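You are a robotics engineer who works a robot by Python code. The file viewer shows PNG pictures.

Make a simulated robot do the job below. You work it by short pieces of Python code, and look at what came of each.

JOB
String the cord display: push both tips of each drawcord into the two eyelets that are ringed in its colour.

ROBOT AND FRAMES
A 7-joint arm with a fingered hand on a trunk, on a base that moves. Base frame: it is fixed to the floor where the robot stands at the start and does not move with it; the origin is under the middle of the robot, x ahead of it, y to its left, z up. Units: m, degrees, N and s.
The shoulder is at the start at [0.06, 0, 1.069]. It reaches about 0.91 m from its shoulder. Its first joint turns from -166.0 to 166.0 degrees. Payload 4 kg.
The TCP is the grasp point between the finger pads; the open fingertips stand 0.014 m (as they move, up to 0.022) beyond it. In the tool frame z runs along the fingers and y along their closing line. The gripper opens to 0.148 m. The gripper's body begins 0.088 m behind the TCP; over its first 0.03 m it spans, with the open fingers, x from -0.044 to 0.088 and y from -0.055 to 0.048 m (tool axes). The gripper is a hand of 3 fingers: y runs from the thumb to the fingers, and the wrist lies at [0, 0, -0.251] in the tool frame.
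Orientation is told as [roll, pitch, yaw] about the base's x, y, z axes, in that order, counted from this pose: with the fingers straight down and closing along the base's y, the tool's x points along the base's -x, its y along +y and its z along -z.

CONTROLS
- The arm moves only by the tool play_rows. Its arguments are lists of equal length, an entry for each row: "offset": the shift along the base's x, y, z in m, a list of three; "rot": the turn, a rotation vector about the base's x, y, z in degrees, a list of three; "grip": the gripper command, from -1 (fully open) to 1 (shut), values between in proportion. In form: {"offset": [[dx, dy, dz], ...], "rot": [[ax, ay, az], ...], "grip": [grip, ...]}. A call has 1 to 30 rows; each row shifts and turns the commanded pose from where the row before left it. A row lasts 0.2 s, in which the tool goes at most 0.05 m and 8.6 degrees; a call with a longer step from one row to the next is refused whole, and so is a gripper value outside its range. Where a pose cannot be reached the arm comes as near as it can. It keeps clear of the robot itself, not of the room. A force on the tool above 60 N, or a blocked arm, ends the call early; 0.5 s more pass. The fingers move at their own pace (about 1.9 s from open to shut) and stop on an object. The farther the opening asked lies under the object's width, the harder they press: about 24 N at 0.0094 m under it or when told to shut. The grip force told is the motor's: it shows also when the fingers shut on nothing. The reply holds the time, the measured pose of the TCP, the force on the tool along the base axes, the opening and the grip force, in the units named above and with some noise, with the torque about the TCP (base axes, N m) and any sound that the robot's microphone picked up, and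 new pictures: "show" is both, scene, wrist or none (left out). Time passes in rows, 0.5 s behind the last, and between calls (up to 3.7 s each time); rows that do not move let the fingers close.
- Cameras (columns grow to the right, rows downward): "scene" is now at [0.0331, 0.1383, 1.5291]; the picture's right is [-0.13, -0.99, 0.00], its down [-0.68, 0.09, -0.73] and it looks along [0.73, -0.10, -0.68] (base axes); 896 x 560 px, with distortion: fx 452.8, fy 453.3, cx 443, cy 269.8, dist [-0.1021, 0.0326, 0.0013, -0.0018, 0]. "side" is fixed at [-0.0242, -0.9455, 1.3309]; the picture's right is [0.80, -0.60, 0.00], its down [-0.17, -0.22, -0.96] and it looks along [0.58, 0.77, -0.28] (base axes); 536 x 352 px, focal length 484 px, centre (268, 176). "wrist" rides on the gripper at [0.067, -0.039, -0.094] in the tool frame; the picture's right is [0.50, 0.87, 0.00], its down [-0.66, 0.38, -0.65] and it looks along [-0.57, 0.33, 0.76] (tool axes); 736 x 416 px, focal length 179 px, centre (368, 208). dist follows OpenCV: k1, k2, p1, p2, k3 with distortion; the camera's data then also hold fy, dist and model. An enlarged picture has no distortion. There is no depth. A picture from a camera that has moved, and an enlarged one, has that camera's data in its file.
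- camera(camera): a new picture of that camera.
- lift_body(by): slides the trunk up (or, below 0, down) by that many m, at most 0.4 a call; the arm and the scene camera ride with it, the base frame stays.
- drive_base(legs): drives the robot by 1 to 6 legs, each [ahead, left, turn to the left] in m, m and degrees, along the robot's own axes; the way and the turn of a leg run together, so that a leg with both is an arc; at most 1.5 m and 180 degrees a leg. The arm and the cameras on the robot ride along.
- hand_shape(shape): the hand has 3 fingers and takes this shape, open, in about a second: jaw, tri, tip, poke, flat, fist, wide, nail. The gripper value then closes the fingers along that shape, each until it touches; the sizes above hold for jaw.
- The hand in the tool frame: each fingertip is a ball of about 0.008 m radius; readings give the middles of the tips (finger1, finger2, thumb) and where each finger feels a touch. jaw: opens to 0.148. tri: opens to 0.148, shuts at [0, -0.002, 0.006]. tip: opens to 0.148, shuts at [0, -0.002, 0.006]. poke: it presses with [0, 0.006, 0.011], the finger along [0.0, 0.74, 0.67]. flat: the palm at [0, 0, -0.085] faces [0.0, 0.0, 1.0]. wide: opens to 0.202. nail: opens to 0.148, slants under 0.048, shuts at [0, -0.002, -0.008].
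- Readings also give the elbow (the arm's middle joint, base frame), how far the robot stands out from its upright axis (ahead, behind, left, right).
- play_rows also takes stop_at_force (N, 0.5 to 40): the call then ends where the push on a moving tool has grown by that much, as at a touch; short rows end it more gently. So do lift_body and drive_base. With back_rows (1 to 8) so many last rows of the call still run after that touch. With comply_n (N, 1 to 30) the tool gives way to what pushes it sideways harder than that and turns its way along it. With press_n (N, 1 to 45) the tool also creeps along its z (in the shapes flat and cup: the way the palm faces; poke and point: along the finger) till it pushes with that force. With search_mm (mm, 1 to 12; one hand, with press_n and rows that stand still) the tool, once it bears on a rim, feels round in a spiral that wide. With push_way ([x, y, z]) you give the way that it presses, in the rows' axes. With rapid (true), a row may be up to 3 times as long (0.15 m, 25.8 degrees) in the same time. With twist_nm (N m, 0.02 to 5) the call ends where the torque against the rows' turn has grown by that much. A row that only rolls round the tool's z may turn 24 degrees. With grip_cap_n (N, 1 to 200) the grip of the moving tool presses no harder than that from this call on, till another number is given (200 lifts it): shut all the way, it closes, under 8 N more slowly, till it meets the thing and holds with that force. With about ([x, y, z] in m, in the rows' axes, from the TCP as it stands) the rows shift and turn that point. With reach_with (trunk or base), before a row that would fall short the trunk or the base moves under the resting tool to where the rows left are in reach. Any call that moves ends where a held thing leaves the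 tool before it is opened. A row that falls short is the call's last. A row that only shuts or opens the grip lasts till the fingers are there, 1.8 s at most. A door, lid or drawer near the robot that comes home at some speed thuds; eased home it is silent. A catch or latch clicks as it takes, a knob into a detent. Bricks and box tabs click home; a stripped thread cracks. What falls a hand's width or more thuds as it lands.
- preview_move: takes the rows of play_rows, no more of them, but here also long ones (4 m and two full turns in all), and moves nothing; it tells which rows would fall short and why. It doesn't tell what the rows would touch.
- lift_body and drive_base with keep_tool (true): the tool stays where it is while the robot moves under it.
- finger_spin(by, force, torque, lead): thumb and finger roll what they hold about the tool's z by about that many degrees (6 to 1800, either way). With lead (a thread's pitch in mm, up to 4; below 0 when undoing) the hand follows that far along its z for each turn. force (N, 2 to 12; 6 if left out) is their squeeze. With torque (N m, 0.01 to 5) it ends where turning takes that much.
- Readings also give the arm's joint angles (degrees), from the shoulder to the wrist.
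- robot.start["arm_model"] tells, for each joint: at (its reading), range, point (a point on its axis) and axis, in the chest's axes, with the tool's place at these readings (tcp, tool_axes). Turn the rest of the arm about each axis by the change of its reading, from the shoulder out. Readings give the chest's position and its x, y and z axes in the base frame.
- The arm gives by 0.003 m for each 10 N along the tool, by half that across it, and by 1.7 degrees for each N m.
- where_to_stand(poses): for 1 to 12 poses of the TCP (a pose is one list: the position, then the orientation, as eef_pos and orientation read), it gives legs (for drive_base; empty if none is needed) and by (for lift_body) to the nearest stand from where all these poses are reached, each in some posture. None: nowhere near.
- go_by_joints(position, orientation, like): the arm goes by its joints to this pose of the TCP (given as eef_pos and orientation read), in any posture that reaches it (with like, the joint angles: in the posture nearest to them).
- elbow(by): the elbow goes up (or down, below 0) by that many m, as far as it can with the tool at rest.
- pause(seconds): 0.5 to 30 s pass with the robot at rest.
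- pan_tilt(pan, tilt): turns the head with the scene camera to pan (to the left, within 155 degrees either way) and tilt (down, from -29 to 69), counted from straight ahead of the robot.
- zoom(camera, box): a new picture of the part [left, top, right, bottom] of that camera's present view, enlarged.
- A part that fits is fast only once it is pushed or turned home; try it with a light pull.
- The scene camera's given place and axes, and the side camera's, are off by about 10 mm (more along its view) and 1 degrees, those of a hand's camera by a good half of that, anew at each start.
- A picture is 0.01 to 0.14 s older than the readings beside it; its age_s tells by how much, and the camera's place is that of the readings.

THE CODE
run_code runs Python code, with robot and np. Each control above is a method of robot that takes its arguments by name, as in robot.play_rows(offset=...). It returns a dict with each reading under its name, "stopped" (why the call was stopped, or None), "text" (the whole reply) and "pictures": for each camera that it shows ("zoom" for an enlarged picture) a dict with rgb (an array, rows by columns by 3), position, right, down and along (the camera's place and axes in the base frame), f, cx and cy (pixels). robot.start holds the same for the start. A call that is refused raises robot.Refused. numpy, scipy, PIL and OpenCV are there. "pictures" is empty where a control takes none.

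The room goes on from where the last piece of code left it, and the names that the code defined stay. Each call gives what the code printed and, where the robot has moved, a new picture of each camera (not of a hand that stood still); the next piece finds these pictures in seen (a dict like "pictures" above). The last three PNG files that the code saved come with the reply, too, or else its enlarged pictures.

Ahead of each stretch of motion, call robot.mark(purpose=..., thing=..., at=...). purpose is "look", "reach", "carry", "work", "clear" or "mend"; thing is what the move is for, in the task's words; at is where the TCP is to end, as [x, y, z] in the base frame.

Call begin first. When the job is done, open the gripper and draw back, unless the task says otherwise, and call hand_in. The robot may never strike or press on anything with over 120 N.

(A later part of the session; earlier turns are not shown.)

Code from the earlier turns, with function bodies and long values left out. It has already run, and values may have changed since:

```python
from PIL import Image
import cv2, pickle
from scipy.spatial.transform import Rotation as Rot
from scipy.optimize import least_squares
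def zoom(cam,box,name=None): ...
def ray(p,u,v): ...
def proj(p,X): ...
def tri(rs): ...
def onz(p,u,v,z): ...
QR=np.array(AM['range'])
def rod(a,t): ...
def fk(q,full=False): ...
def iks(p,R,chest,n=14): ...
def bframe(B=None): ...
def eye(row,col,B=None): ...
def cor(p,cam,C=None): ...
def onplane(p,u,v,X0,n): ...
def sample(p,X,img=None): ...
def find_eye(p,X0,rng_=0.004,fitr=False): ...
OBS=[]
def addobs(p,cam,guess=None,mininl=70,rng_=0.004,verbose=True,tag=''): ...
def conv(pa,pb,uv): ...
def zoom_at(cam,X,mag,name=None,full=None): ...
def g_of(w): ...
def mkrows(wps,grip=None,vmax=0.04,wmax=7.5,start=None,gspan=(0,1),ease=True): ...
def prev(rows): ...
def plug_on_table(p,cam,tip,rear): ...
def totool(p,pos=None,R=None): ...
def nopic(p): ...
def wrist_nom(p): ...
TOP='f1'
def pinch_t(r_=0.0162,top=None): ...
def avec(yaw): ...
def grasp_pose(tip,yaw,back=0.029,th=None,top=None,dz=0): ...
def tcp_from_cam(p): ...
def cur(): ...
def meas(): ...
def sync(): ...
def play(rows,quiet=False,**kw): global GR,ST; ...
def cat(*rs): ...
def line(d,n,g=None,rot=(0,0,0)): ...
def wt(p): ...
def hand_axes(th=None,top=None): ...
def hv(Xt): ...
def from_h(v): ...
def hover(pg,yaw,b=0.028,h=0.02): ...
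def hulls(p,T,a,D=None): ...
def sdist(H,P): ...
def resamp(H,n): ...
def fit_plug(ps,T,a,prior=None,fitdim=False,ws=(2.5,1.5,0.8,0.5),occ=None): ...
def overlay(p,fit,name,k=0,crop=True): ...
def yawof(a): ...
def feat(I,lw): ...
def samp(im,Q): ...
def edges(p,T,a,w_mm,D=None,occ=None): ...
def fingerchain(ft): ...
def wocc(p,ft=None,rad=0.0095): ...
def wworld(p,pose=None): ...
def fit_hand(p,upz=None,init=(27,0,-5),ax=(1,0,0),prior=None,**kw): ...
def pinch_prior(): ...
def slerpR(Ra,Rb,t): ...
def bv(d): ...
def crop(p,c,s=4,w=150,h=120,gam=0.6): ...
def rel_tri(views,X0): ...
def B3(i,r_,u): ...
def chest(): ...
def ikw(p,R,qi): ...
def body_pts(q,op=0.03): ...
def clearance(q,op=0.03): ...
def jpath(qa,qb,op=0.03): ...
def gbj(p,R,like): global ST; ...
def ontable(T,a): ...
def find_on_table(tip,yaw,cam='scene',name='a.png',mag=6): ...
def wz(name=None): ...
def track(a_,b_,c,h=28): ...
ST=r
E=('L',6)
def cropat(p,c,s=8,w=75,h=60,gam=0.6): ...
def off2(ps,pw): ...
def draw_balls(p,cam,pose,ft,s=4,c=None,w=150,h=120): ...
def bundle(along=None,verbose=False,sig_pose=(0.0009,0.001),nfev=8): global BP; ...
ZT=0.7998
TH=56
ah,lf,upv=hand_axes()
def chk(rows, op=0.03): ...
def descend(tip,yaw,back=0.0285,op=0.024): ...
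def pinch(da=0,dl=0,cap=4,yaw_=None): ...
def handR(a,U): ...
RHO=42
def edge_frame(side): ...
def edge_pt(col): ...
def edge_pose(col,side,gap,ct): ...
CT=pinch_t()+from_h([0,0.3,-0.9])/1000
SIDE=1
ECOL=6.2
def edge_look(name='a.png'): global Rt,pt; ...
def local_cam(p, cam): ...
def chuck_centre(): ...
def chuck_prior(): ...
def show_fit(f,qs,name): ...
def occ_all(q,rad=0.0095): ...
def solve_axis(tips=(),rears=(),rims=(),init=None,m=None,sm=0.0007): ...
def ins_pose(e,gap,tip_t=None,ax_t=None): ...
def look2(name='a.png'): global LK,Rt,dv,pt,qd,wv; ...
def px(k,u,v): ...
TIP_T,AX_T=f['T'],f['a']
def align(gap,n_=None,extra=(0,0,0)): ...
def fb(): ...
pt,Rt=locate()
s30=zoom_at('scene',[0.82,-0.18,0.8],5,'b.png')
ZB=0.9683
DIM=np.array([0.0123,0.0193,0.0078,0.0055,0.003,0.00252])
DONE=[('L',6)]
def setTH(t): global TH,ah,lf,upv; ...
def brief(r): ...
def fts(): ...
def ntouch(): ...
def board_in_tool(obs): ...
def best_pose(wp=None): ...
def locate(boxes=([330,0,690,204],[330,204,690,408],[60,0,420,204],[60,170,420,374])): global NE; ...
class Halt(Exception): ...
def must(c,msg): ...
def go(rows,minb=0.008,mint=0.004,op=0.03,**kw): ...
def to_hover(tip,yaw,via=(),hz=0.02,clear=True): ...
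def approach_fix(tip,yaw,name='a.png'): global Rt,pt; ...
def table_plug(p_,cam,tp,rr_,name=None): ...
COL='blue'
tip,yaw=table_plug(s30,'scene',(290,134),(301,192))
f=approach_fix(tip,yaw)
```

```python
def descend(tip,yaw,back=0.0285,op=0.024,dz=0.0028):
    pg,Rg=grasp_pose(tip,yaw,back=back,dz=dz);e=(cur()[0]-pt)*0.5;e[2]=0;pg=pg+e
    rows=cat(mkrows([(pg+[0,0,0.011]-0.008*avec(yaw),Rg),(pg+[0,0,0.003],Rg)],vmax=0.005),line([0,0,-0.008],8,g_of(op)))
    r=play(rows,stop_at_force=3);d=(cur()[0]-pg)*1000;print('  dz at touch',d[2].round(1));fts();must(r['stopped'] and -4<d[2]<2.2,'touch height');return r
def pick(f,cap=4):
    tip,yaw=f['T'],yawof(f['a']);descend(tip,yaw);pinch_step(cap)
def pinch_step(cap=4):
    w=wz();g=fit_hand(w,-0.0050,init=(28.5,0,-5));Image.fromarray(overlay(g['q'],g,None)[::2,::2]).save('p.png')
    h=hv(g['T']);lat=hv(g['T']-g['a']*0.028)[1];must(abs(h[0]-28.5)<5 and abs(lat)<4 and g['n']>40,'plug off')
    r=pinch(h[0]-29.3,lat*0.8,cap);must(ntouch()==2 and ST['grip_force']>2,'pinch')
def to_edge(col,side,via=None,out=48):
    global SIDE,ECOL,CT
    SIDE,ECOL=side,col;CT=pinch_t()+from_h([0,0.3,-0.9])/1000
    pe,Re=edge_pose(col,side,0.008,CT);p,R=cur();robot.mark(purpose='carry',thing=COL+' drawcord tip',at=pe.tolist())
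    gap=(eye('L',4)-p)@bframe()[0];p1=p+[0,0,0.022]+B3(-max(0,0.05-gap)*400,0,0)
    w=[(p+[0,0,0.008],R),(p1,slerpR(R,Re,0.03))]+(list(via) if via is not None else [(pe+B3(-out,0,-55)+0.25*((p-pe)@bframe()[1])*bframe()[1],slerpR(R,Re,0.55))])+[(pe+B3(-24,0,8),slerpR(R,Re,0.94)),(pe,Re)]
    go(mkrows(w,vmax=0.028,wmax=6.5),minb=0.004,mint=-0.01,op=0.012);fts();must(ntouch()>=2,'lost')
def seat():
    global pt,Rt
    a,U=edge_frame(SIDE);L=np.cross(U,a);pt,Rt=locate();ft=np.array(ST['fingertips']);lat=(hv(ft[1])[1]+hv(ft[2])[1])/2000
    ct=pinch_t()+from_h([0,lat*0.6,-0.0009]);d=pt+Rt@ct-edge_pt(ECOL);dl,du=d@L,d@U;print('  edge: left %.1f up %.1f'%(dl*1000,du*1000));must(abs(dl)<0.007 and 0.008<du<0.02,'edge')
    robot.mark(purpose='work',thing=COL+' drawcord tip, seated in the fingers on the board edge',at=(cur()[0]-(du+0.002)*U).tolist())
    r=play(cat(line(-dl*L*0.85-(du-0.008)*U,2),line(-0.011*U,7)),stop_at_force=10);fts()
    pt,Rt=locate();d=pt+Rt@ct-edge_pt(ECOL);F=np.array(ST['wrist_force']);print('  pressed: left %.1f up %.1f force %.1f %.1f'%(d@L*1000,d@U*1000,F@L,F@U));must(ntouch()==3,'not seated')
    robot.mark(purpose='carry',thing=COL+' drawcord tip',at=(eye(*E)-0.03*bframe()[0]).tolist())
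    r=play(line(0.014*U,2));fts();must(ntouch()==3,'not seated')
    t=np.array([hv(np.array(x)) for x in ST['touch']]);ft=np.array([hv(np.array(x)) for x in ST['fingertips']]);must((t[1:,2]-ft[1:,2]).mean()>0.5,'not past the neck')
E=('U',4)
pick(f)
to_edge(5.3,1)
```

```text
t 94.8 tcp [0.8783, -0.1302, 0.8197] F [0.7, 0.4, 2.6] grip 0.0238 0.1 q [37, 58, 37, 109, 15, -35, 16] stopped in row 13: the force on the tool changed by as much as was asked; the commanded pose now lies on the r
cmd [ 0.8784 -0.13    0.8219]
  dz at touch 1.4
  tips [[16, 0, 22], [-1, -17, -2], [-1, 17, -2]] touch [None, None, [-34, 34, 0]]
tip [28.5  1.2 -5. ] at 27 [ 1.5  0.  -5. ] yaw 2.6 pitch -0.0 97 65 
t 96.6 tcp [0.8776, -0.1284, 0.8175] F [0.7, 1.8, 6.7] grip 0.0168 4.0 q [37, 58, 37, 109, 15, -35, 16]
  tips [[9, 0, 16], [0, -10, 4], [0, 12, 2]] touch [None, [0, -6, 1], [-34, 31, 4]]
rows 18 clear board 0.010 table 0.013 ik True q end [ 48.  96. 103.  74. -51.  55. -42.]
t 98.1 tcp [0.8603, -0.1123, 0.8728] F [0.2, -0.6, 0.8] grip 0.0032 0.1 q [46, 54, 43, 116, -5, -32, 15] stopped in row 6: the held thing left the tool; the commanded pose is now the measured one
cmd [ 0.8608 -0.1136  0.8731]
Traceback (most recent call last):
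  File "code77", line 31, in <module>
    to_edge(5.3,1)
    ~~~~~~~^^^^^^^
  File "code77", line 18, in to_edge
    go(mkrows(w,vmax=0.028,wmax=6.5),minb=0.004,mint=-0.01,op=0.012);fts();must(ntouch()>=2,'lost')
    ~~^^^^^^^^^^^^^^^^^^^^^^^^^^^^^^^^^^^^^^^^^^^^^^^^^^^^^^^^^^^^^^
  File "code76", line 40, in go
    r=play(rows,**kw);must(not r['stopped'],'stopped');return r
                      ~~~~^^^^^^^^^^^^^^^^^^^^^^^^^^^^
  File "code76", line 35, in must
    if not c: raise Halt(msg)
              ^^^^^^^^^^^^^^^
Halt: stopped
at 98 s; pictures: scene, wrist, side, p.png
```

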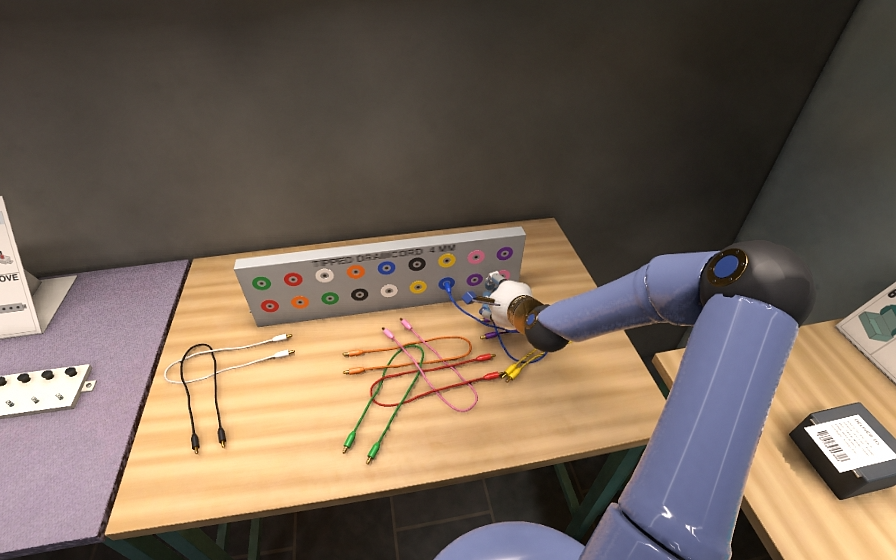

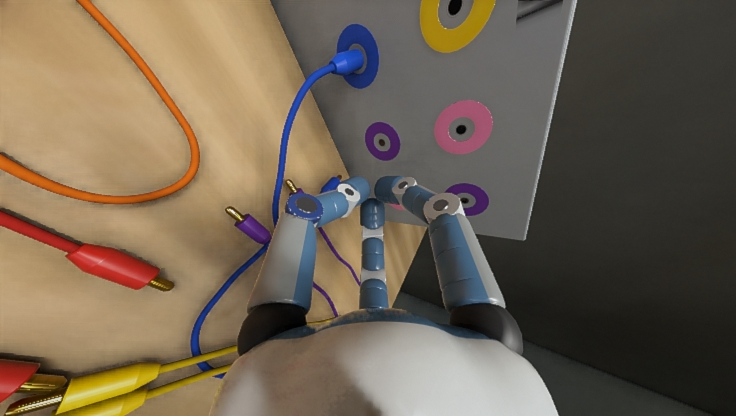

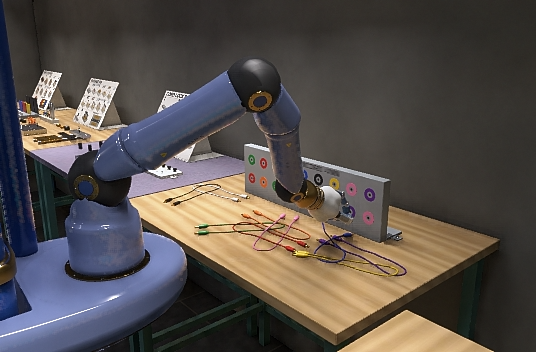

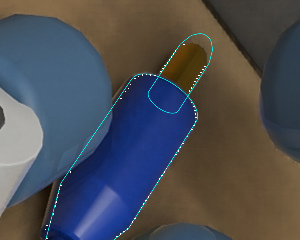

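```python
d31=zoom_at('side',[0.83,-0.13,0.8],6,'a.png');w31=zoom('wrist',[190,150,400,290],'b.png')
```

```text
at 98 s; pictures: a.png, b.png
```

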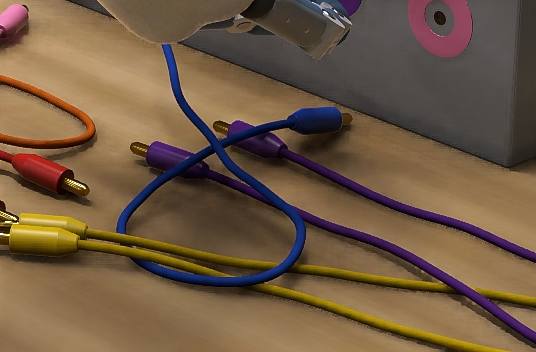

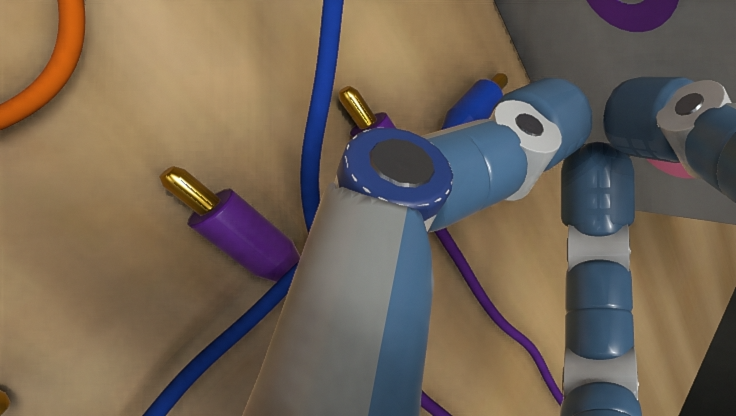

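```python
qd=local_cam(d31,'side');pt,Rt=locate();qw=wworld(w31,(pt,Rt))
def lying(T,a): return [(min((T-a*0.0123)[2],(T-a*0.0316)[2])-ZT-0.0055)/0.0003,a[2]/0.2]
print(tri([ray(qd,351,118),ray(qw,505,76)]))
A,B,y_,L=plug_on_table(d31,'side',(351,118),(291,123));COL='blue'
fb_=fit_plug([qd,qw],A,A-B+[0,0,-0.004],prior=lying,ws=(2,1.2,0.7,0.5));print(fb_['T'],yawof(fb_['a']),np.degrees(np.arcsin(fb_['a'][2])),fb_['n'],fb_['inl']);show_fit(fb_,[qd,qw],'a.png')
COL='purple';tp0,yp0=table_plug(d31,'side',(213,125),(283,151));tp1,yp1=table_plug(d31,'side',(131,147),(207,171));COL='blue'
def plug_pts(T,y): return [(T-avec(y)*s,r_) for s,r_ in[(0.002,0.0025),(0.008,0.0025),(0.017,0.0057),(0.022,0.0057),(0.028,0.0057),(0.035,0.0045)]]
def link_clear(tip,yaw,th,obst,op=0.024,back=0.0285):
    t0=TH;setTH(th);pg,Rg=grasp_pose(tip,yaw,back=back,dz=0.0028+(56-th)*0.00007);setTH(t0);out=[]
    for r_ in(0.008+op/2,0.0145):
        ft=[r_*np.array(u)+[0,0,0.006] for u in([0.866,0.5,0],[-0.866,0.5,0],[0,-1,0])];ch=fingerchain(ft)
        X=np.vstack(ch[1:]);X=pg+X@Rg.T;rad=np.tile(np.r_[np.full(6,0.0085),np.linspace(0.009,0.011,8),np.full(8,0.011)],2)
        out.append(min((np.linalg.norm(X-o,axis=1)-rad-ro).min() for o,ro in obst))
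    return round(min(out)*1000,1)
obst=plug_pts(tp0,yp0)+plug_pts(tp1,yp1)
print('before',link_clear(np.array([0.909,-0.131,0.805]),-2.3,54,obst))
for th in(54,50,46,42):print(th,[link_clear(fb_['T'],yawof(fb_['a'])+dy,th,obst) for dy in(-10,0,10)])
```

```text
(array([ 0.9035, -0.1108,  0.8028]), [np.float64(6.749640829332782e-06), np.float64(6.749640829529623e-06)])
[ 0.8988 -0.1153  0.805 ] -44.24567544097419 -1.1783974147098129 39 22
purple [ 0.8446 -0.0822  0.8052] yaw 94.6 (click 96.2, len 40.0) 119 85
purple [ 0.798  -0.0775  0.8051] yaw 100.3 (click 102.6, len 40.2) 121 82
before -0.9
54 [np.float64(-8.2), np.float64(-8.5), np.float64(-7.1)]
50 [np.float64(-6.8), np.float64(-7.1), np.float64(-6.0)]
46 [np.float64(-5.5), np.float64(-5.7), np.float64(-4.9)]
42 [np.float64(-4.2), np.float64(-4.4), np.float64(-3.8)]
at 98 s; pictures: a.png
```

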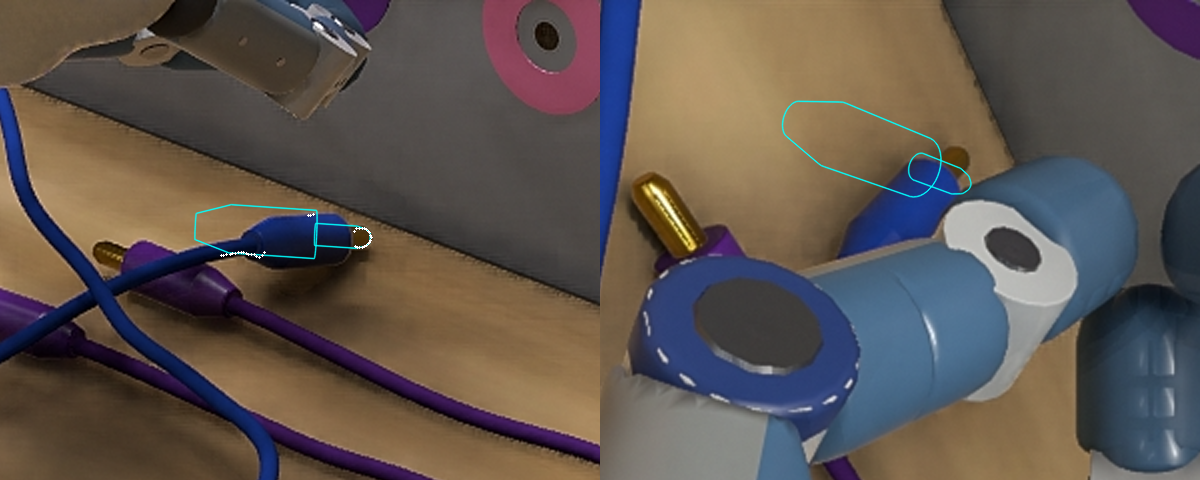

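```python
T0=np.array([0.9035,-0.1108,0.8028]);B=onz(qd,291,123,0.812);print(B,np.linalg.norm(T0-B))
qw['occ']=wocc(w31)
fb_=fit_plug([qd,qw],T0,T0-B,prior=lying,ws=(1.2,0.7,0.5));print(fb_['T'],yawof(fb_['a']),np.degrees(np.arcsin(fb_['a'][2])),fb_['n'],fb_['inl'],'pinch z',(fb_['T']-fb_['a']*0.029)[2]-ZT);show_fit(fb_,[qd,qw],'a.png')
for th in(54,50,46,42):print(th,[link_clear(fb_['T'],yawof(fb_['a'])+dy,th,obst,back=0.028) for dy in(-10,0,10)])
```

```text
[ 0.8616 -0.1131  0.812 ] 0.04293489248785972
[ 0.9025 -0.1108  0.8027] 2.2624983229653686 -13.896255337041634 107 74 pinch z 0.009913596600639285
54 [np.float64(5.1), np.float64(-0.6), np.float64(-3.7)]
50 [np.float64(5.9), np.float64(1.0), np.float64(-1.9)]
46 [np.float64(6.5), np.float64(2.5), np.float64(-0.6)]
42 [np.float64(7.3), np.float64(4.1), np.float64(0.4)]
at 98 s; pictures: a.png
```

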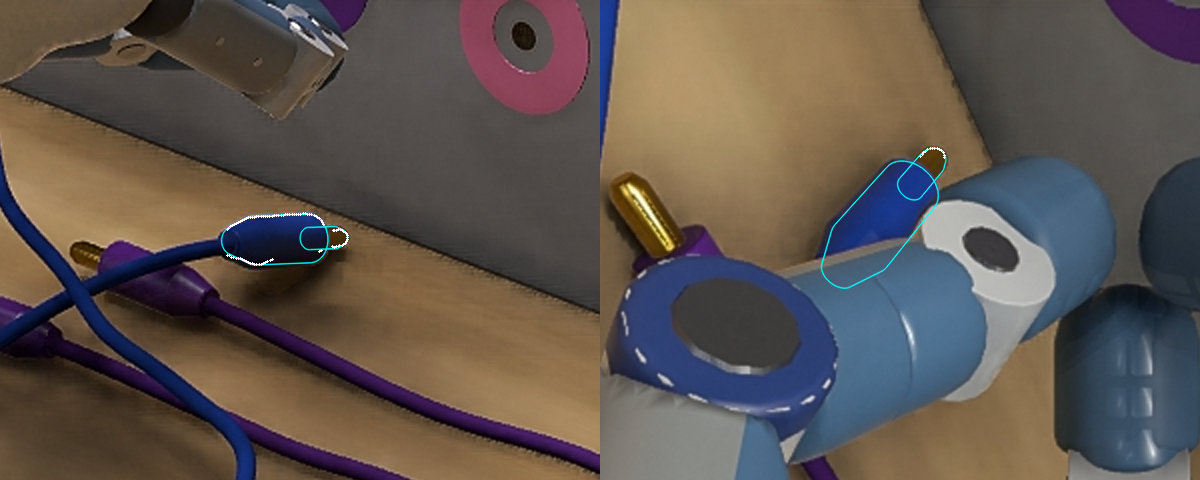

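```python
def chk(rows,op=0.03):
    p,R=cur();q=np.array(ST['joint angles']);out=[];Q=[]
    for o,w_ in zip(rows['offset'],rows['rot']):
        p=p+o;R=Rot.from_rotvec(w_,degrees=True).as_matrix()@R;q,ok=ikw(p,R,q);out.append(clearance(q,op)+(ok,));Q.append(q)
    out=np.array(out,float);Q=np.array(Q);print('  rows',len(out),'clear board %.3f table %.3f'%tuple(out[:,:2].min(0)),'ik',out[:,2].all(),'min|q6| %.0f'%np.abs(Q[:,5]).min(),'end',q.round(0).astype(int).tolist());return out
def tip_touch(): 
    t=[hv(np.array(x)) for x in ST.get('touch',[]) if isinstance(x,(list,tuple))];return all(x[0]>-12 and abs(x[1])<26 for x in t) and len(t)>0
def descend(tip,yaw,back=0.0285,op=0.024,th=None):
    th=th or TH;pg,Rg=grasp_pose(tip,yaw,back=back,dz=0.0028+(56-th)*0.00007,th=th);e=(cur()[0]-pt)*0.5;e[2]=0;pg=pg+e
    rows=cat(mkrows([(pg+[0,0,0.011]-0.008*avec(yaw),Rg),(pg+[0,0,0.003],Rg)],vmax=0.005),line([0,0,-0.008],8,g_of(op)))
    r=play(rows,stop_at_force=3);d=(cur()[0]-pg)*1000;print('  dz at touch',d[2].round(1));fts();must(r['stopped'] and -4<d[2]<2.2 and tip_touch(),'touch');return r
def pinch_step(cap=4,upz=-0.005):
    w=wz();g=fit_hand(w,upz,init=(28.5,0,upz*1000));Image.fromarray(overlay(g['q'],g,None)[::2,::2]).save('p.png')
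    h=hv(g['T']);lat=hv(g['T']-g['a']*0.028)[1];must(abs(h[0]-28.5)<5 and abs(lat)<4 and g['n']>40,'plug off')
    r=pinch(h[0]-29.3,lat*0.8,cap);ft=np.array(ST['fingertips']);must(ntouch()==2 and ST['grip_force']>2 and tip_touch() and np.linalg.norm(ft[1]-ft[2])>0.0225,'pinch')
setTH(56);tip,yaw=fb_['T'],yawof(fb_['a'])-2
pg,Rg=grasp_pose(tip,yaw,back=0.028,th=42);robot.mark(purpose='mend',thing='blue drawcord tip',at=pg.tolist())
go(mkrows([(hover(pg,yaw,0.02,0.024),Rg)],g_of(0.028),vmax=0.015,wmax=5),minb=0.003)
pt,Rt=locate();descend(tip,yaw,back=0.028,th=42);pinch_step(upz=-0.002)
r=play(line([-0.004,0,0.02],3));fts()
```

```text
rows 6 clear board 0.027 table 0.020 ik True min|q6| 15 end [25, 45, 24, 109, 30, -15, 14]
t 99.8 tcp [0.8566, -0.1104, 0.8409] F [-0.7, -0.5, -0.1] grip 0.0278 0.1 q [24, 45, 24, 108, 31, -15, 14]
t 102.9 tcp [0.8759, -0.1106, 0.8205] F [0.1, -0.5, 0.6] grip 0.0242 0.0 q [22, 50, 22, 103, 31, -14, 13] stopped in row 13: the force on the tool changed by as much as was asked; the commanded pose now lies on the r
cmd [ 0.8764 -0.1103  0.8214]
  dz at touch 0.1
  tips [[16, 0, 23], [-1, -18, -2], [-1, 17, -1]] touch [None, None, [4, 15, -12]]
tip [31.3  1.2 -2. ] at 27 [ 4.4 -0.7 -2. ] yaw 3.9 pitch -0.0 131 105 
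t 104.7 tcp [0.8784, -0.1108, 0.8182] F [-0.5, 2.0, 4.1] grip 0.0188 4.0 q [22, 50, 22, 103, 31, -14, 13]
  tips [[9, 0, 17], [0, -12, 2], [-1, 13, 2]] touch [None, [0, -5, 3], [3, 9, -4]]
t 105.8 tcp [0.8734, -0.1101, 0.8354] F [-0.8, 0.0, -0.9] grip 0.0169 3.8 q [22, 47, 21, 104, 32, -13, 13]
  tips [[8, 0, 17], [0, -13, 3], [0, 13, 1]] touch [None, [0, -6, 3], [0, 7, 1]]
at 106 s; pictures: scene, wrist, side, p.png
```

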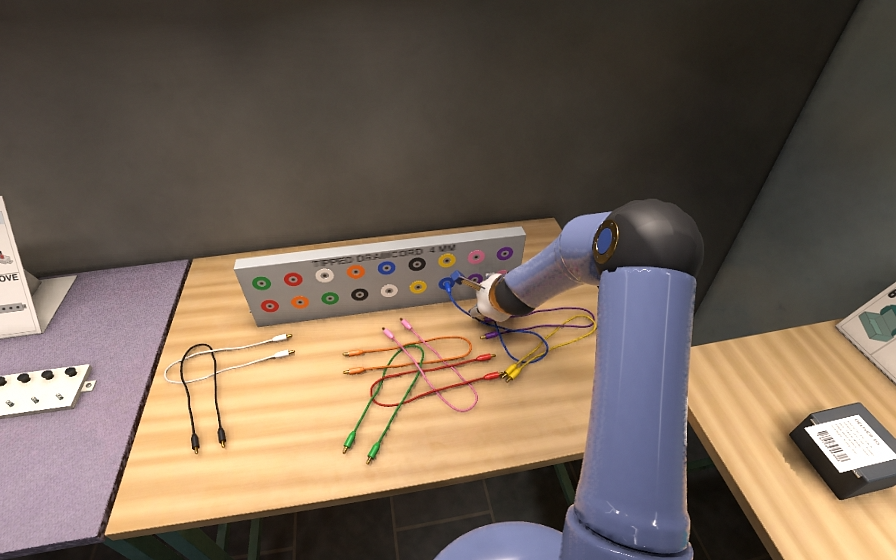

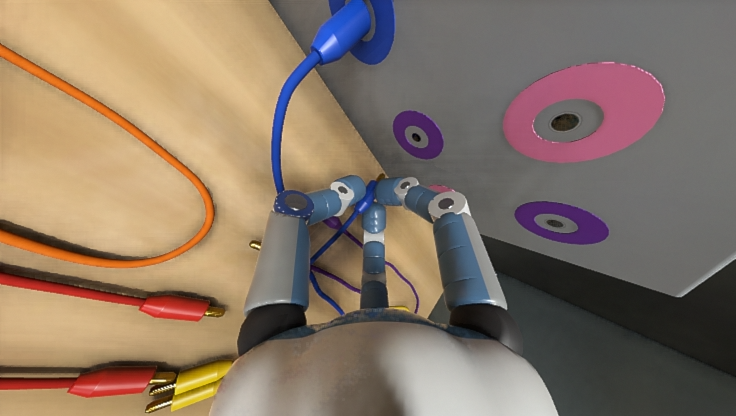

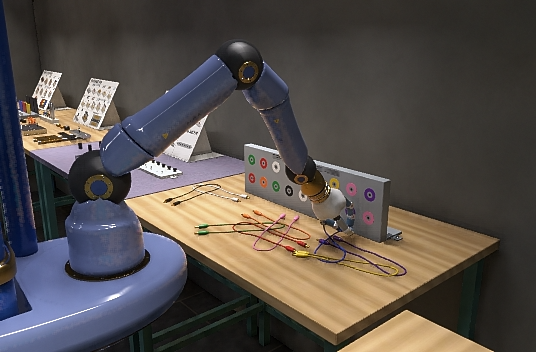

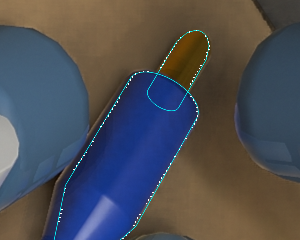

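```python
def clearance(q,op=0.03,skip=None):
    X,r_=body_pts(q,op);n,rv,u=bframe();d=X-eye('L',4);L=np.stack([d@n,d@rv,X[:,2]],1)
    lo=np.array([0,-0.29,ZT]);hi=np.array([0.035,0.29,ZB]);db=(np.linalg.norm(np.maximum(0,np.maximum(lo-L,L-hi)),axis=1)-r_).min()
    for e in DONE:
        if e!=E:
            for s,dz,ro in((0.008,0,0.006),(0.02,0,0.006),(0.034,-0.001,0.002)):db=min(db,(np.linalg.norm(X-(eye(*e)-n*s+[0,0,dz]),axis=1)-r_-ro).min())
    return db,(X[:,2]-r_-ZT).min()
def sim(rows,op=0.03):
    p,R=cur();q=np.array(ST['joint angles']);out=[];Q=[q]
    for o,w_ in zip(rows['offset'],rows['rot']):
        p=p+o;R=Rot.from_rotvec(w_,degrees=True).as_matrix()@R;q,ok=ikw(p,R,q);out.append(clearance(q,op)+(ok,));Q.append(q)
    return np.array(out,float),np.array(Q)
def sm(s,a,b): t=np.clip((s-a)/(b-a),0,1);return t*t*(3-2*t)
def ypr(R):
    a=R@ah;y=yawof(a);p=np.degrees(np.arcsin(a[2]));U0=np.array([0,0,1.])-a*a[2];U0/=np.linalg.norm(U0);U=R@upv
    return np.array([y,p,np.degrees(np.arctan2(U@np.cross(U0,a),U@U0))])   # roll>0: top leans left
def R_ypr(y,p,r):
    a=avec(y)*np.cos(np.radians(p))+[0,0,np.sin(np.radians(p))];U0=np.array([0,0,1.])-a*a[2];U0/=np.linalg.norm(U0)
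    return handR(a,U0*np.cos(np.radians(r))+np.cross(U0,a)*np.sin(np.radians(r)))
def tob(X): n,rv,u=bframe();d=X-eye('L',4);return np.array([-d@n,d@rv,X[2]])     # gap, along (right), z
def fromb(b): n,rv,u=bframe();X=eye('L',4)-n*b[0]+rv*b[1];X[2]=b[2];return X
def score(rows,op,minb):
    o,Q=sim(rows,op);mg=np.minimum(Q-QR[:,0],QR[:,1]-Q).min();q6=np.abs(Q[2:,5]).min()
    return min(q6,25)+min(mg,20)+min(o[:,0].min()-minb,0.008)*2500+min(o[2:,1].min()-0.006,0)*2500-50*(not o[:,2].all())-0.25*len(o)-np.abs(np.diff(Q,axis=0)).max()*0.2
def to_edge(col,side,yaw_end=None):
    global SIDE,ECOL,CT
    SIDE,ECOL=side,col;CT=pinch_t()+from_h([0,0.3,-0.9])/1000
    pe,Re=edge_pose(col,side,0.008,CT);p,R=cur();b0=tob(p+R@CT);b1=tob(pe+Re@CT);e0=ypr(R);e1=ypr(Re)
    e1[0]=e0[0]+((e1[0]-e0[0]+180)%360-180);best=None
    for ye in(0.55,0.75,0.9):
      for bump in(0,14):
        for gmid in(0.065,0.085):
            w=[] if b0[2]>ZT+0.02 else [(p+[0,0,0.010],R)]
            for s in(0.12,0.25,0.4,0.55,0.7,0.82,0.92):
                g=b0[0]+(max(gmid,min(b0[0],0.12))-b0[0])*sm(s,0,0.35);g=g+(b1[0]-g)*sm(s,0.55,1.0)
                z=b0[2]+0.02*sm(s,0,0.15)+(b1[2]+0.007-b0[2]-0.02)*sm(s,0.0,0.85)
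                Rw=R_ypr(e0[0]+(e1[0]-e0[0])*sm(s,0.05,ye),e0[1]*(1-sm(s,0,0.3))+bump*np.sin(np.pi*min(s/0.8,1)),e0[2]+(e1[2]-e0[2])*sm(s,0.35,0.92))
                w.append((fromb([g,b0[1]+(b1[1]-b0[1])*sm(s,0.2,0.92),z])-Rw@CT,Rw))
            rows=mkrows(w+[(pe,Re)],vmax=0.028,wmax=7);sc=score(rows,0.012,0.002)
            if best is None or sc>best[0]:best=(sc,rows,(ye,bump,gmid))
    print('  plan',round(best[0],1),best[2]);robot.mark(purpose='carry',thing=COL+' drawcord tip',at=pe.tolist())
    go(best[1],minb=0.002,mint=-0.004,op=0.012);fts();must(ntouch()>=2,'lost')
to_edge(5.8,1)
seat()
```

```text
plan 34.0 (0.9, 0, 0.085)
  rows 18 clear board 0.009 table 0.031 ik True min|q6| 3 end [50, 91, 95, 69, -36, 56, -53]
t 109.9 tcp [0.8939, -0.0111, 0.9862] F [-0.2, 0.5, -1.0] grip 0.0149 3.8 q [49, 90, 93, 68, -33, 56, -55]
  tips [[7, 0, 16], [1, -11, 3], [0, 13, 1]] touch [None, [2, -4, 2], [0, 7, -1]]
  edge: left 1.5 up 12.6
t 112.2 tcp [0.9028, -0.0119, 0.9783] F [-4.9, -0.7, 5.7] grip 0.0146 4.3 q [47, 90, 93, 64, -33, 57, -57]
  tips [[10, 0, 17], [1, -11, 3], [0, 12, 1]] touch [[15, 1, 11], [2, -5, 4], [-1, 7, 3]]
  pressed: left -0.2 up 1.3 force -0.1 7.5
t 113.0 tcp [0.896, -0.0136, 0.9873] F [0.0, -0.3, -0.2] grip 0.0138 3.1 q [49, 90, 94, 68, -34, 56, -54]
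  tips [[8, 0, 16], [0, -11, 1], [1, 13, 0]] touch [[8, 0, 10], [1, -4, 3], [0, 7, 2]]
at 113 s; pictures: scene, wrist, side, 364_zoom.png, 365_zoom.png, 366_zoom.png
```

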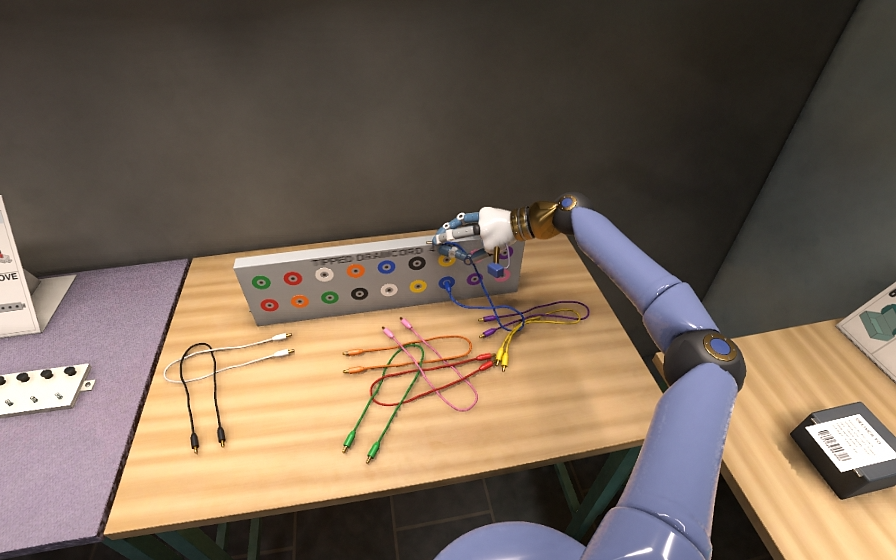

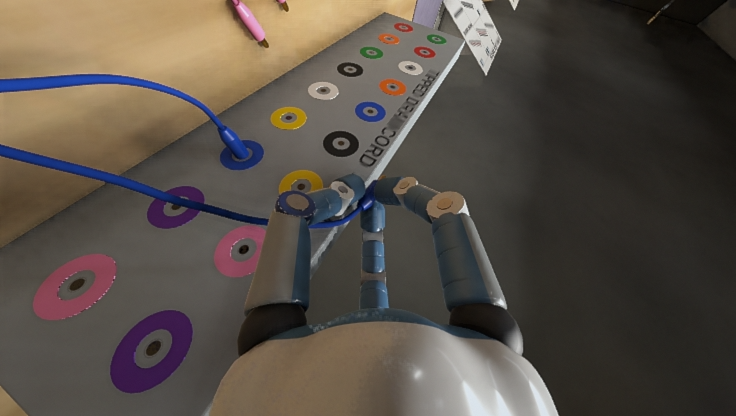

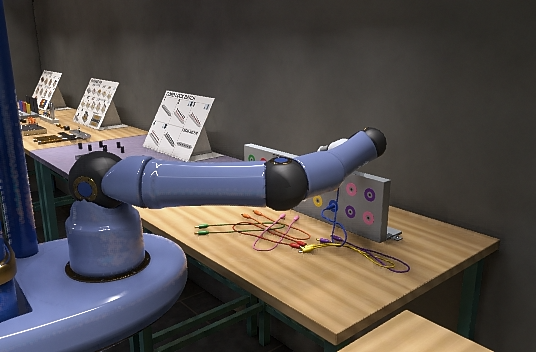

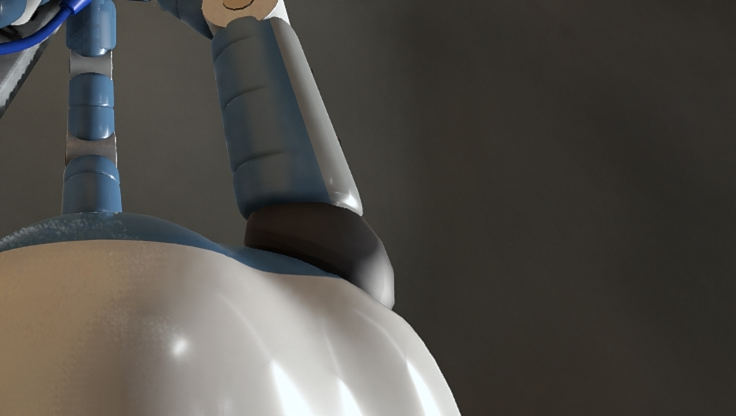

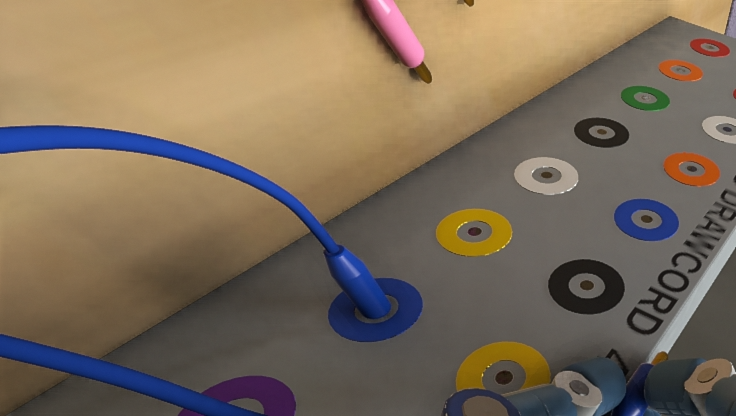

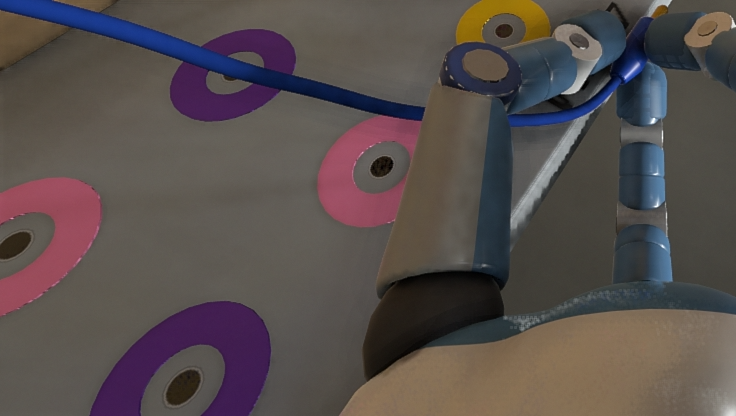

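```python
def body_pts(q,op=0.03):
    c,Rc=chest();p,R,pts,_=fk(q,True);p=c+Rc@p;R=Rc@R;pts=c+pts@Rc.T;r_=0.008+op/2
    ft=[r_*np.array(u)+[0,0,0.006] for u in([0.866,0.5,0],[-0.866,0.5,0],[0,-1,0])]
    L=[(p+R@x,0.010) for ch in fingerchain(ft) for x in ch[::3]]
    L+=[(p+R@np.array([0,0,z]),r) for z,r in((-0.11,0.048),(-0.15,0.036),(-0.2,0.04),(-0.251,0.045))]+[(p+R@np.array([0.076,-0.044,-0.103]),0.02)]
    L+=[(x,0.047) for x in np.linspace(pts[3],pts[5],6)]+[(pts[3],0.08)]
    return np.array([x for x,_ in L]),np.array([r for _,r in L])
def nominal():
    global TIP_T,AX_T
    TIP_T=pinch_t()+from_h([28.7,-1,-4.9])/1000;AX_T=from_h([np.cos(np.radians(22)),-0.035,-np.sin(np.radians(22))]);AX_T/=np.linalg.norm(AX_T)
def to_eyelet(gap=0.009):
    nominal();pi_,Ri=ins_pose(E,gap);p,R=cur();b0=tob(p+R@TIP_T);b1=tob(pi_+Ri@TIP_T);e0=ypr(R);e1=ypr(Ri);e1[0]=e0[0]+((e1[0]-e0[0]+180)%360-180);best=None
    for ys,ye in((0.05,0.6),(0.05,0.9),(0.25,0.9)):
      for ps,pe_ in((0,0.5),(0.2,0.9),(0.5,0.95)):
        for gm in(0.045,0.075):
            w=[]
            for s in(0.1,0.22,0.36,0.5,0.64,0.77,0.89):
                g=b0[0]+(gm-b0[0])*sm(s,-0.1,0.35);g+=(b1[0]-g)*sm(s,0.62,1.03)
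                Rw=R_ypr(e0[0]+(e1[0]-e0[0])*sm(s,ys-0.05,ye),e0[1]+(e1[1]-e0[1])*sm(s,ps,pe_),e0[2]+(e1[2]-e0[2])*sm(s,0.05,0.75))
                w.append((fromb([g,b0[1]+(b1[1]-b0[1])*sm(s,0,0.8),b0[2]+(b1[2]-b0[2])*sm(s,0.1,0.85)])-Rw@TIP_T,Rw))
            rows=mkrows(w+[(pi_,Ri)],vmax=0.03,wmax=7.5);sc=score(rows,0.012,0.003);q=sim(rows,0.012)[1][-1];sc+=-20*(q[5]>0)-0.3*max(0,abs(q[2])-40)
            if best is None or sc>best[0]:best=(sc,rows,(ys,ye,ps,gm))
    rows=best[1];rows['grip']=[g_of(0.004)]+[1.0]*(len(rows['grip'])-1);print('  plan',round(best[0],1),best[2])
    go(rows,minb=0.002,op=0.012,grip_cap_n=200);fts();must(ntouch()==3,'lost')
def look2(name='a.png',cam2='side',raw=False):
    global pt,Rt,wv,dv,LK,qd
    pt,Rt=locate();wv=zoom('wrist',[320,155,443,225]);dv=zoom_at(cam2,eye(*E)-0.012*bframe()[0],6);qd=local_cam(dv,cam2);qw=wworld(wv,(pt,Rt))
    T=pt+Rt@TIP_T;a=Rt@AX_T;ims=[];LK=[]
    for q,p_,s,w,h in((qd,dv,6,100,70) if cam2=='side' else (qd,dv,3,200,140),(qw,wv,1.5,400,280)):
        hh=proj(q,eye(*E))[0];c=proj(q,T-a*0.019)[0];im,o=cropat(p_,c,s,w,h);im=np.ascontiguousarray(im)
        for H in hulls(q,T,a):
            for u in resamp(H,40):cv2.circle(im,tuple(int(x) for x in (u-o[:2])*s),1,(0,255,255),-1)
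        cc=(hh-o[:2])*s;cv2.drawMarker(im,(int(cc[0]),int(cc[1])),(255,0,0),cv2.MARKER_CROSS,10,1);ims.append(im);LK.append((q,o))
    Image.fromarray(np.hstack(ims)).save(name);print('hole - tip',bv(eye(*E)-T),'axis',bv(a)/1000,'cmd-true',bv(cur()[0]-pt))
def px(k,u,v): q,o=LK[k];return totool(q,pt,Rt),np.array([u-600*k,v])/o[2]+o[:2]
to_eyelet();look2()
```

```text
plan 35.0 (0.05, 0.9, 0.5, 0.045)
  rows 16 clear board 0.014 table 0.102 ik True min|q6| 1 end [12, 55, 39, 117, 14, -69, 25]
t 115.1 tcp [0.8383, 0.044, 0.9655] F [0.3, 0.0, -0.2] grip 0.0008 0.2 q [51, 51, 63, 113, -23, -4, 6] stopped in row 9: the held thing left the tool; the commanded pose is now the measured one
cmd [0.8386 0.0445 0.9664]
Traceback (most recent call last):
  File "code83", line 37, in <module>
    to_eyelet();look2()
    ~~~~~~~~~^^
  File "code83", line 25, in to_eyelet
    go(rows,minb=0.002,op=0.012,grip_cap_n=200);fts();must(ntouch()==3,'lost')
    ~~^^^^^^^^^^^^^^^^^^^^^^^^^^^^^^^^^^^^^^^^^
  File "code76", line 40, in go
    r=play(rows,**kw);must(not r['stopped'],'stopped');return r
                      ~~~~^^^^^^^^^^^^^^^^^^^^^^^^^^^^
  File "code76", line 35, in must
    if not c: raise Halt(msg)
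              ^^^^^^^^^^^^^^^
Halt: stopped
at 115 s; pictures: scene, wrist, side
```

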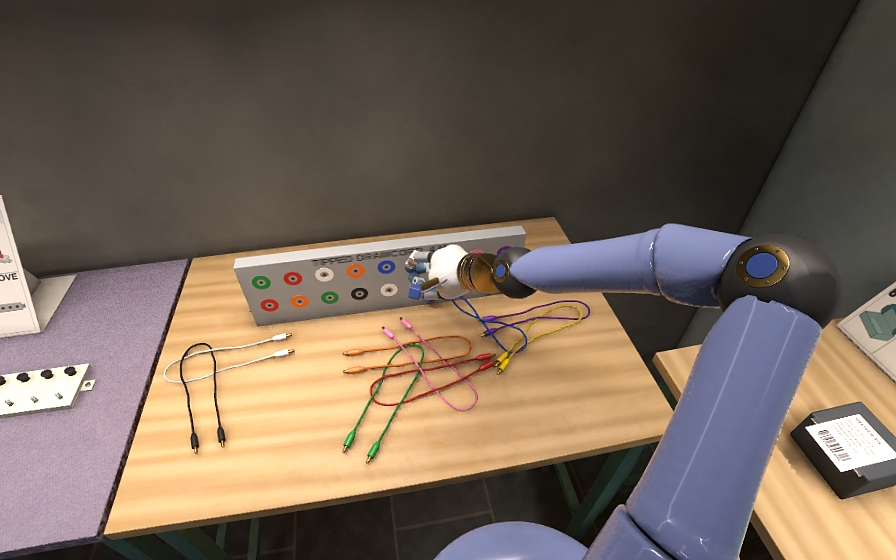

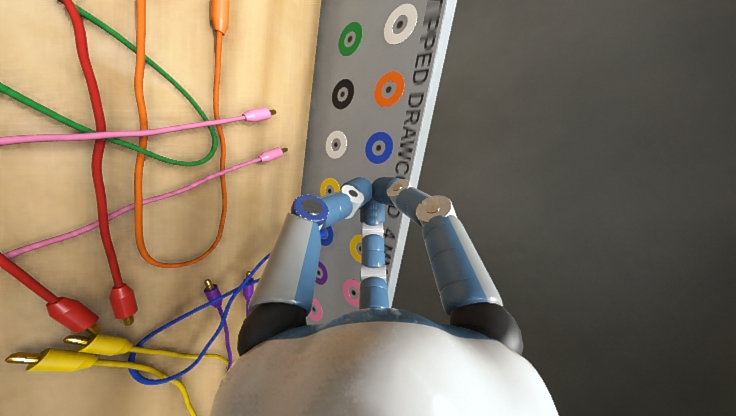

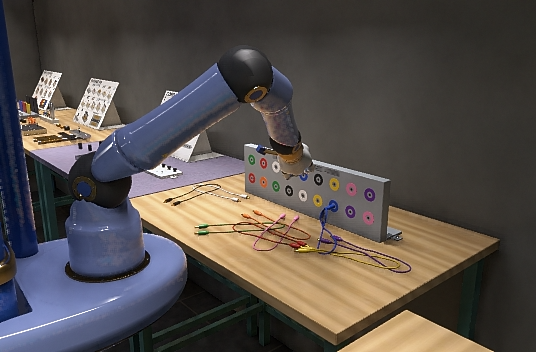

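```python
d32=zoom_at('side',[0.83,-0.08,0.81],5,'a.png');s32=zoom_at('scene',[0.83,-0.10,0.8],5,'b.png')
```

```text
at 117 s; pictures: a.png, b.png
```

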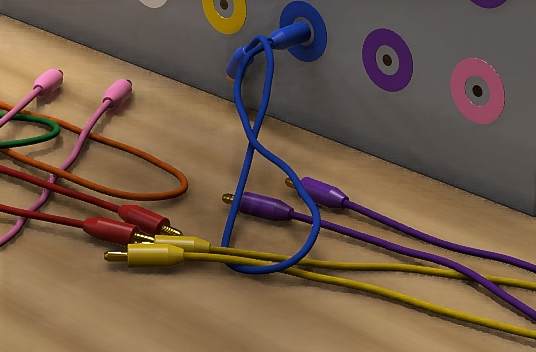

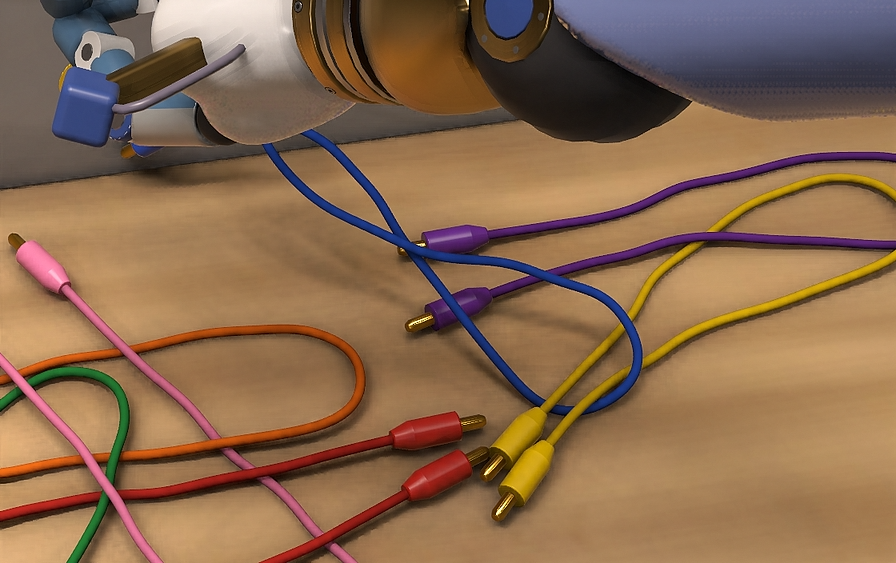

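```python
import inspect
names=[k for k,v in globals().items() if callable(v) and getattr(v,'__module__',None) in (None,'__main__',__name__) and not k.startswith('_')]
p=robot.camera(camera='scene')['pictures']['scene']
from PIL import Image
Image.fromarray(p['rgb']).save('/tmp/sc.png')
p=robot.camera(camera='side')['pictures']['side']
Image.fromarray(p['rgb']).save('/tmp/sd.png')
p=robot.camera(camera='wrist')['pictures']['wrist']
Image.fromarray(p['rgb']).save('/tmp/wr.png')
```

```text
zoom (cam, box, name=None)
ray (p, u, v)
proj (p, X)
tri (rs)
onz (p, u, v, z)
ori2R (o)
R2ori (R)
rod (a, t)
fk (q, full=False)
toolR (yaw, th, top='thumb', pitch=0)
ik (p, R, qi, iters=60, w=None)
iks (p, R, chest, n=14)
chest ()
bframe (B=None)
eye (row, col, B=None)
cor (p, cam, C=None)
onplane (p, u, v, X0, n)
sample (p, X, img=None)
find_eye (p, X0, rng_=0.004, fitr=False)
addobs (p, cam, guess=None, mininl=70, rng_=0.004, verbose=True, tag='')
conv (pa, pb, uv)
bundle (along=None, verbose=False, sig_pose=(0.0009, 0.001), nfev=8)
zoom_at (cam, X, mag, name=None, full=None)
g_of (w)
cur ()
mkrows (wps, grip=None, vmax=0.04, wmax=7.5, start=None, gspan=(0, 1), ease=True)
brief (r)
play (rows, quiet=False, **kw)
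prev (rows)
plug_on_table (p, cam, tip, rear)
totool (p, pos=None, R=None)
nopic (p)
wrist_nom (p)
pinch_t (r_=0.0162, top=None)
avec (yaw)
grasp_pose (tip, yaw, back=0.029, th=None, top=None, dz=0)
tcp_from_cam (p)
meas ()
sync ()
cat (*rs)
line (d, n, g=None, rot=(0, 0, 0))
wt (p)
hand_axes (th=None, top=None)
hv (Xt)
from_h (v)
ins_pose (e, gap, tip_t=None, ax_t=None)
hover (pg, yaw, b=0.028, h=0.02)
hulls (p, T, a, D=None)
sdist (H, P)
resamp (H, n)
edges (p, T, a, w_mm, D=None, occ=None)
fit_plug (ps, T, a, prior=None, fitdim=False, ws=(2.5, 1.5, 0.8, 0.5), occ=None)
overlay (p, fit, name, k=0, crop=True)
ontable (T, a)
yawof (a)
feat (I, lw)
samp (im, Q)
fingerchain (ft)
wocc (p, ft=None, rad=0.0095)
wworld (p, pose=None)
fts ()
fit_hand (p, upz=None, init=(27, 0, -5), ax=(1, 0, 0), prior=None, **kw)
pinch_prior ()
slerpR (Ra, Rb, t)
board_in_tool (obs)
bv (d)
crop (p, c, s=4, w=150, h=120, gam=0.6)
rel_tri (views, X0)
B3 (i, r_, u)
ikw (p, R, qi)
body_pts (q, op=0.03)
clearance (q, op=0.03, skip=None)
jpath (qa, qb, op=0.03)
gbj (p, R, like)
best_pose (wp=None)
find_on_table (tip, yaw, cam='scene', name='a.png', mag=6)
locate (boxes=([330, 0, 690, 204], [330, 204, 690, 408], [60, 0, 420, 204], [60, 170, 420, 374]))
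descend (tip, yaw, back=0.0285, op=0.024, th=None)
wz (name=None)
track (a_, b_, c, h=28)
cropat (p, c, s=8, w=75, h=60, gam=0.6)
look2 (name='a.png', cam2='side', raw=False)
off2 (ps, pw)
draw_balls (p, cam, pose, ft, s=4, c=None, w=150, h=120)
chk (rows, op=0.03)
approach_fix (tip, yaw, name='a.png')
pinch (da=0, dl=0, cap=4, yaw_=None)
handR (a, U)
edge_frame (side)
edge_pt (col)
edge_pose (col, side, gap, ct)
edge_look (name='a.png')
local_cam (p, cam)
chuck_centre ()
chuck_prior ()
show_fit (f, qs, name)
occ_all (q, rad=0.0095)
solve_axis (tips=(), rears=(), rims=(), init=None, m=None, sm=0.0007)
px (k, u, v)
align (gap, n_=None, extra=(0, 0, 0))
fb ()
setTH (t)
ntouch ()
Halt ?
must (c, msg)
go (rows, minb=0.008, mint=0.004, op=0.03, **kw)
to_hover (tip, yaw, via=(), hz=0.02, clear=True)
table_plug (p_, cam, tp, rr_, name=None)
pick (f, cap=4)
pinch_step (cap=4, upz=-0.005)
to_edge (col, side, yaw_end=None)
lying (T, a)
plug_pts (T, y)
link_clear (tip, yaw, th, obst, op=0.024, back=0.0285)
tip_touch ()
sim (rows, op=0.03)
sm (s, a, b)
ypr (R)
R_ypr (y, p, r)
tob (X)
fromb (b)
score (rows, op, minb)
nominal ()
to_eyelet (gap=0.009)
at 117 s; pictures: sc.png, sd.png, wr.png
```

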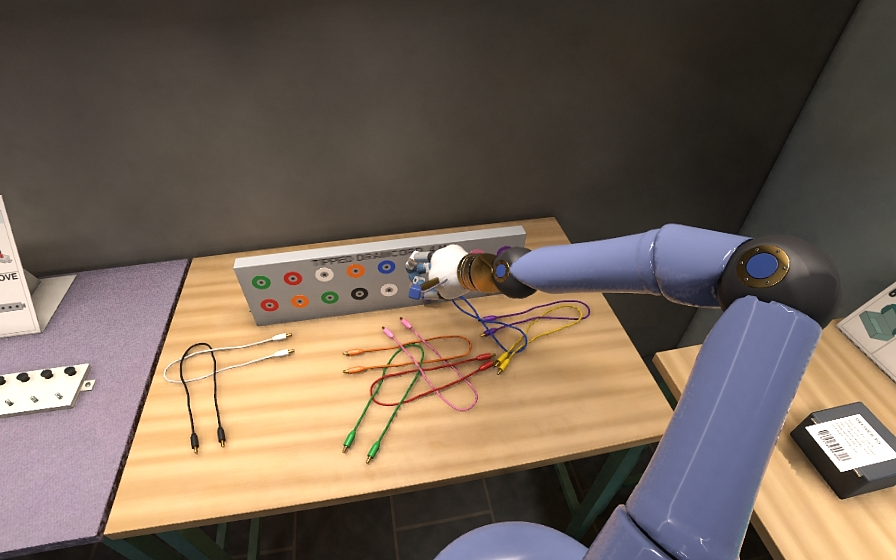

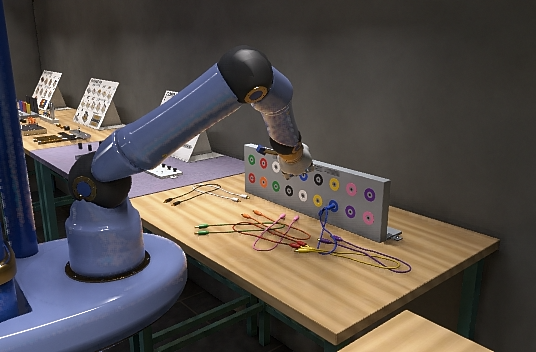

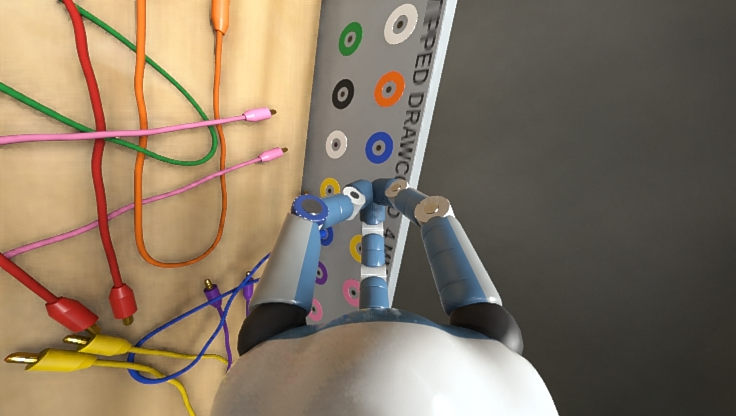

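```python
Image.new('RGB',(8,8)).save('/tmp/a.png')
```

```text
at 117 s; pictures: a.png
```

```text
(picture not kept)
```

```python
Image.new('RGB',(8,8)).save('/tmp/a.png')
```

```text
at 117 s; pictures: a.png
```

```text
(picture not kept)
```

```python
print(RHO,TH,TOP,DIM,QR)
Image.new('RGB',(8,8)).save('/tmp/a.png')
```

```text
42 56 f1 [0.0123 0.0193 0.0078 0.0055 0.003  0.0025] [[-164.  164.]
 [ -84.  118.]
 [-147.  147.]
 [   2.  147.]
 [-164.  164.]
 [-115.  115.]
 [-172.  172.]]
at 117 s; pictures: a.png
```

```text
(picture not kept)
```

```python
X=np.array([0.89,0.0,0.835])
d33=zoom_at('side',X,6,'/tmp/d33.png')
s33=zoom_at('scene',X,6,'/tmp/s33.png')
w33=zoom('wrist',[180,180,380,300],'/tmp/w33.png')
print(ST['eef_pos'],ST['joint angles'])
```

```text
[0.8383, 0.044, 0.9655] [50.6, 51.3, 63.0, 112.6, -22.6, -4.1, 5.7]
at 117 s; pictures: d33.png, s33.png, w33.png
```

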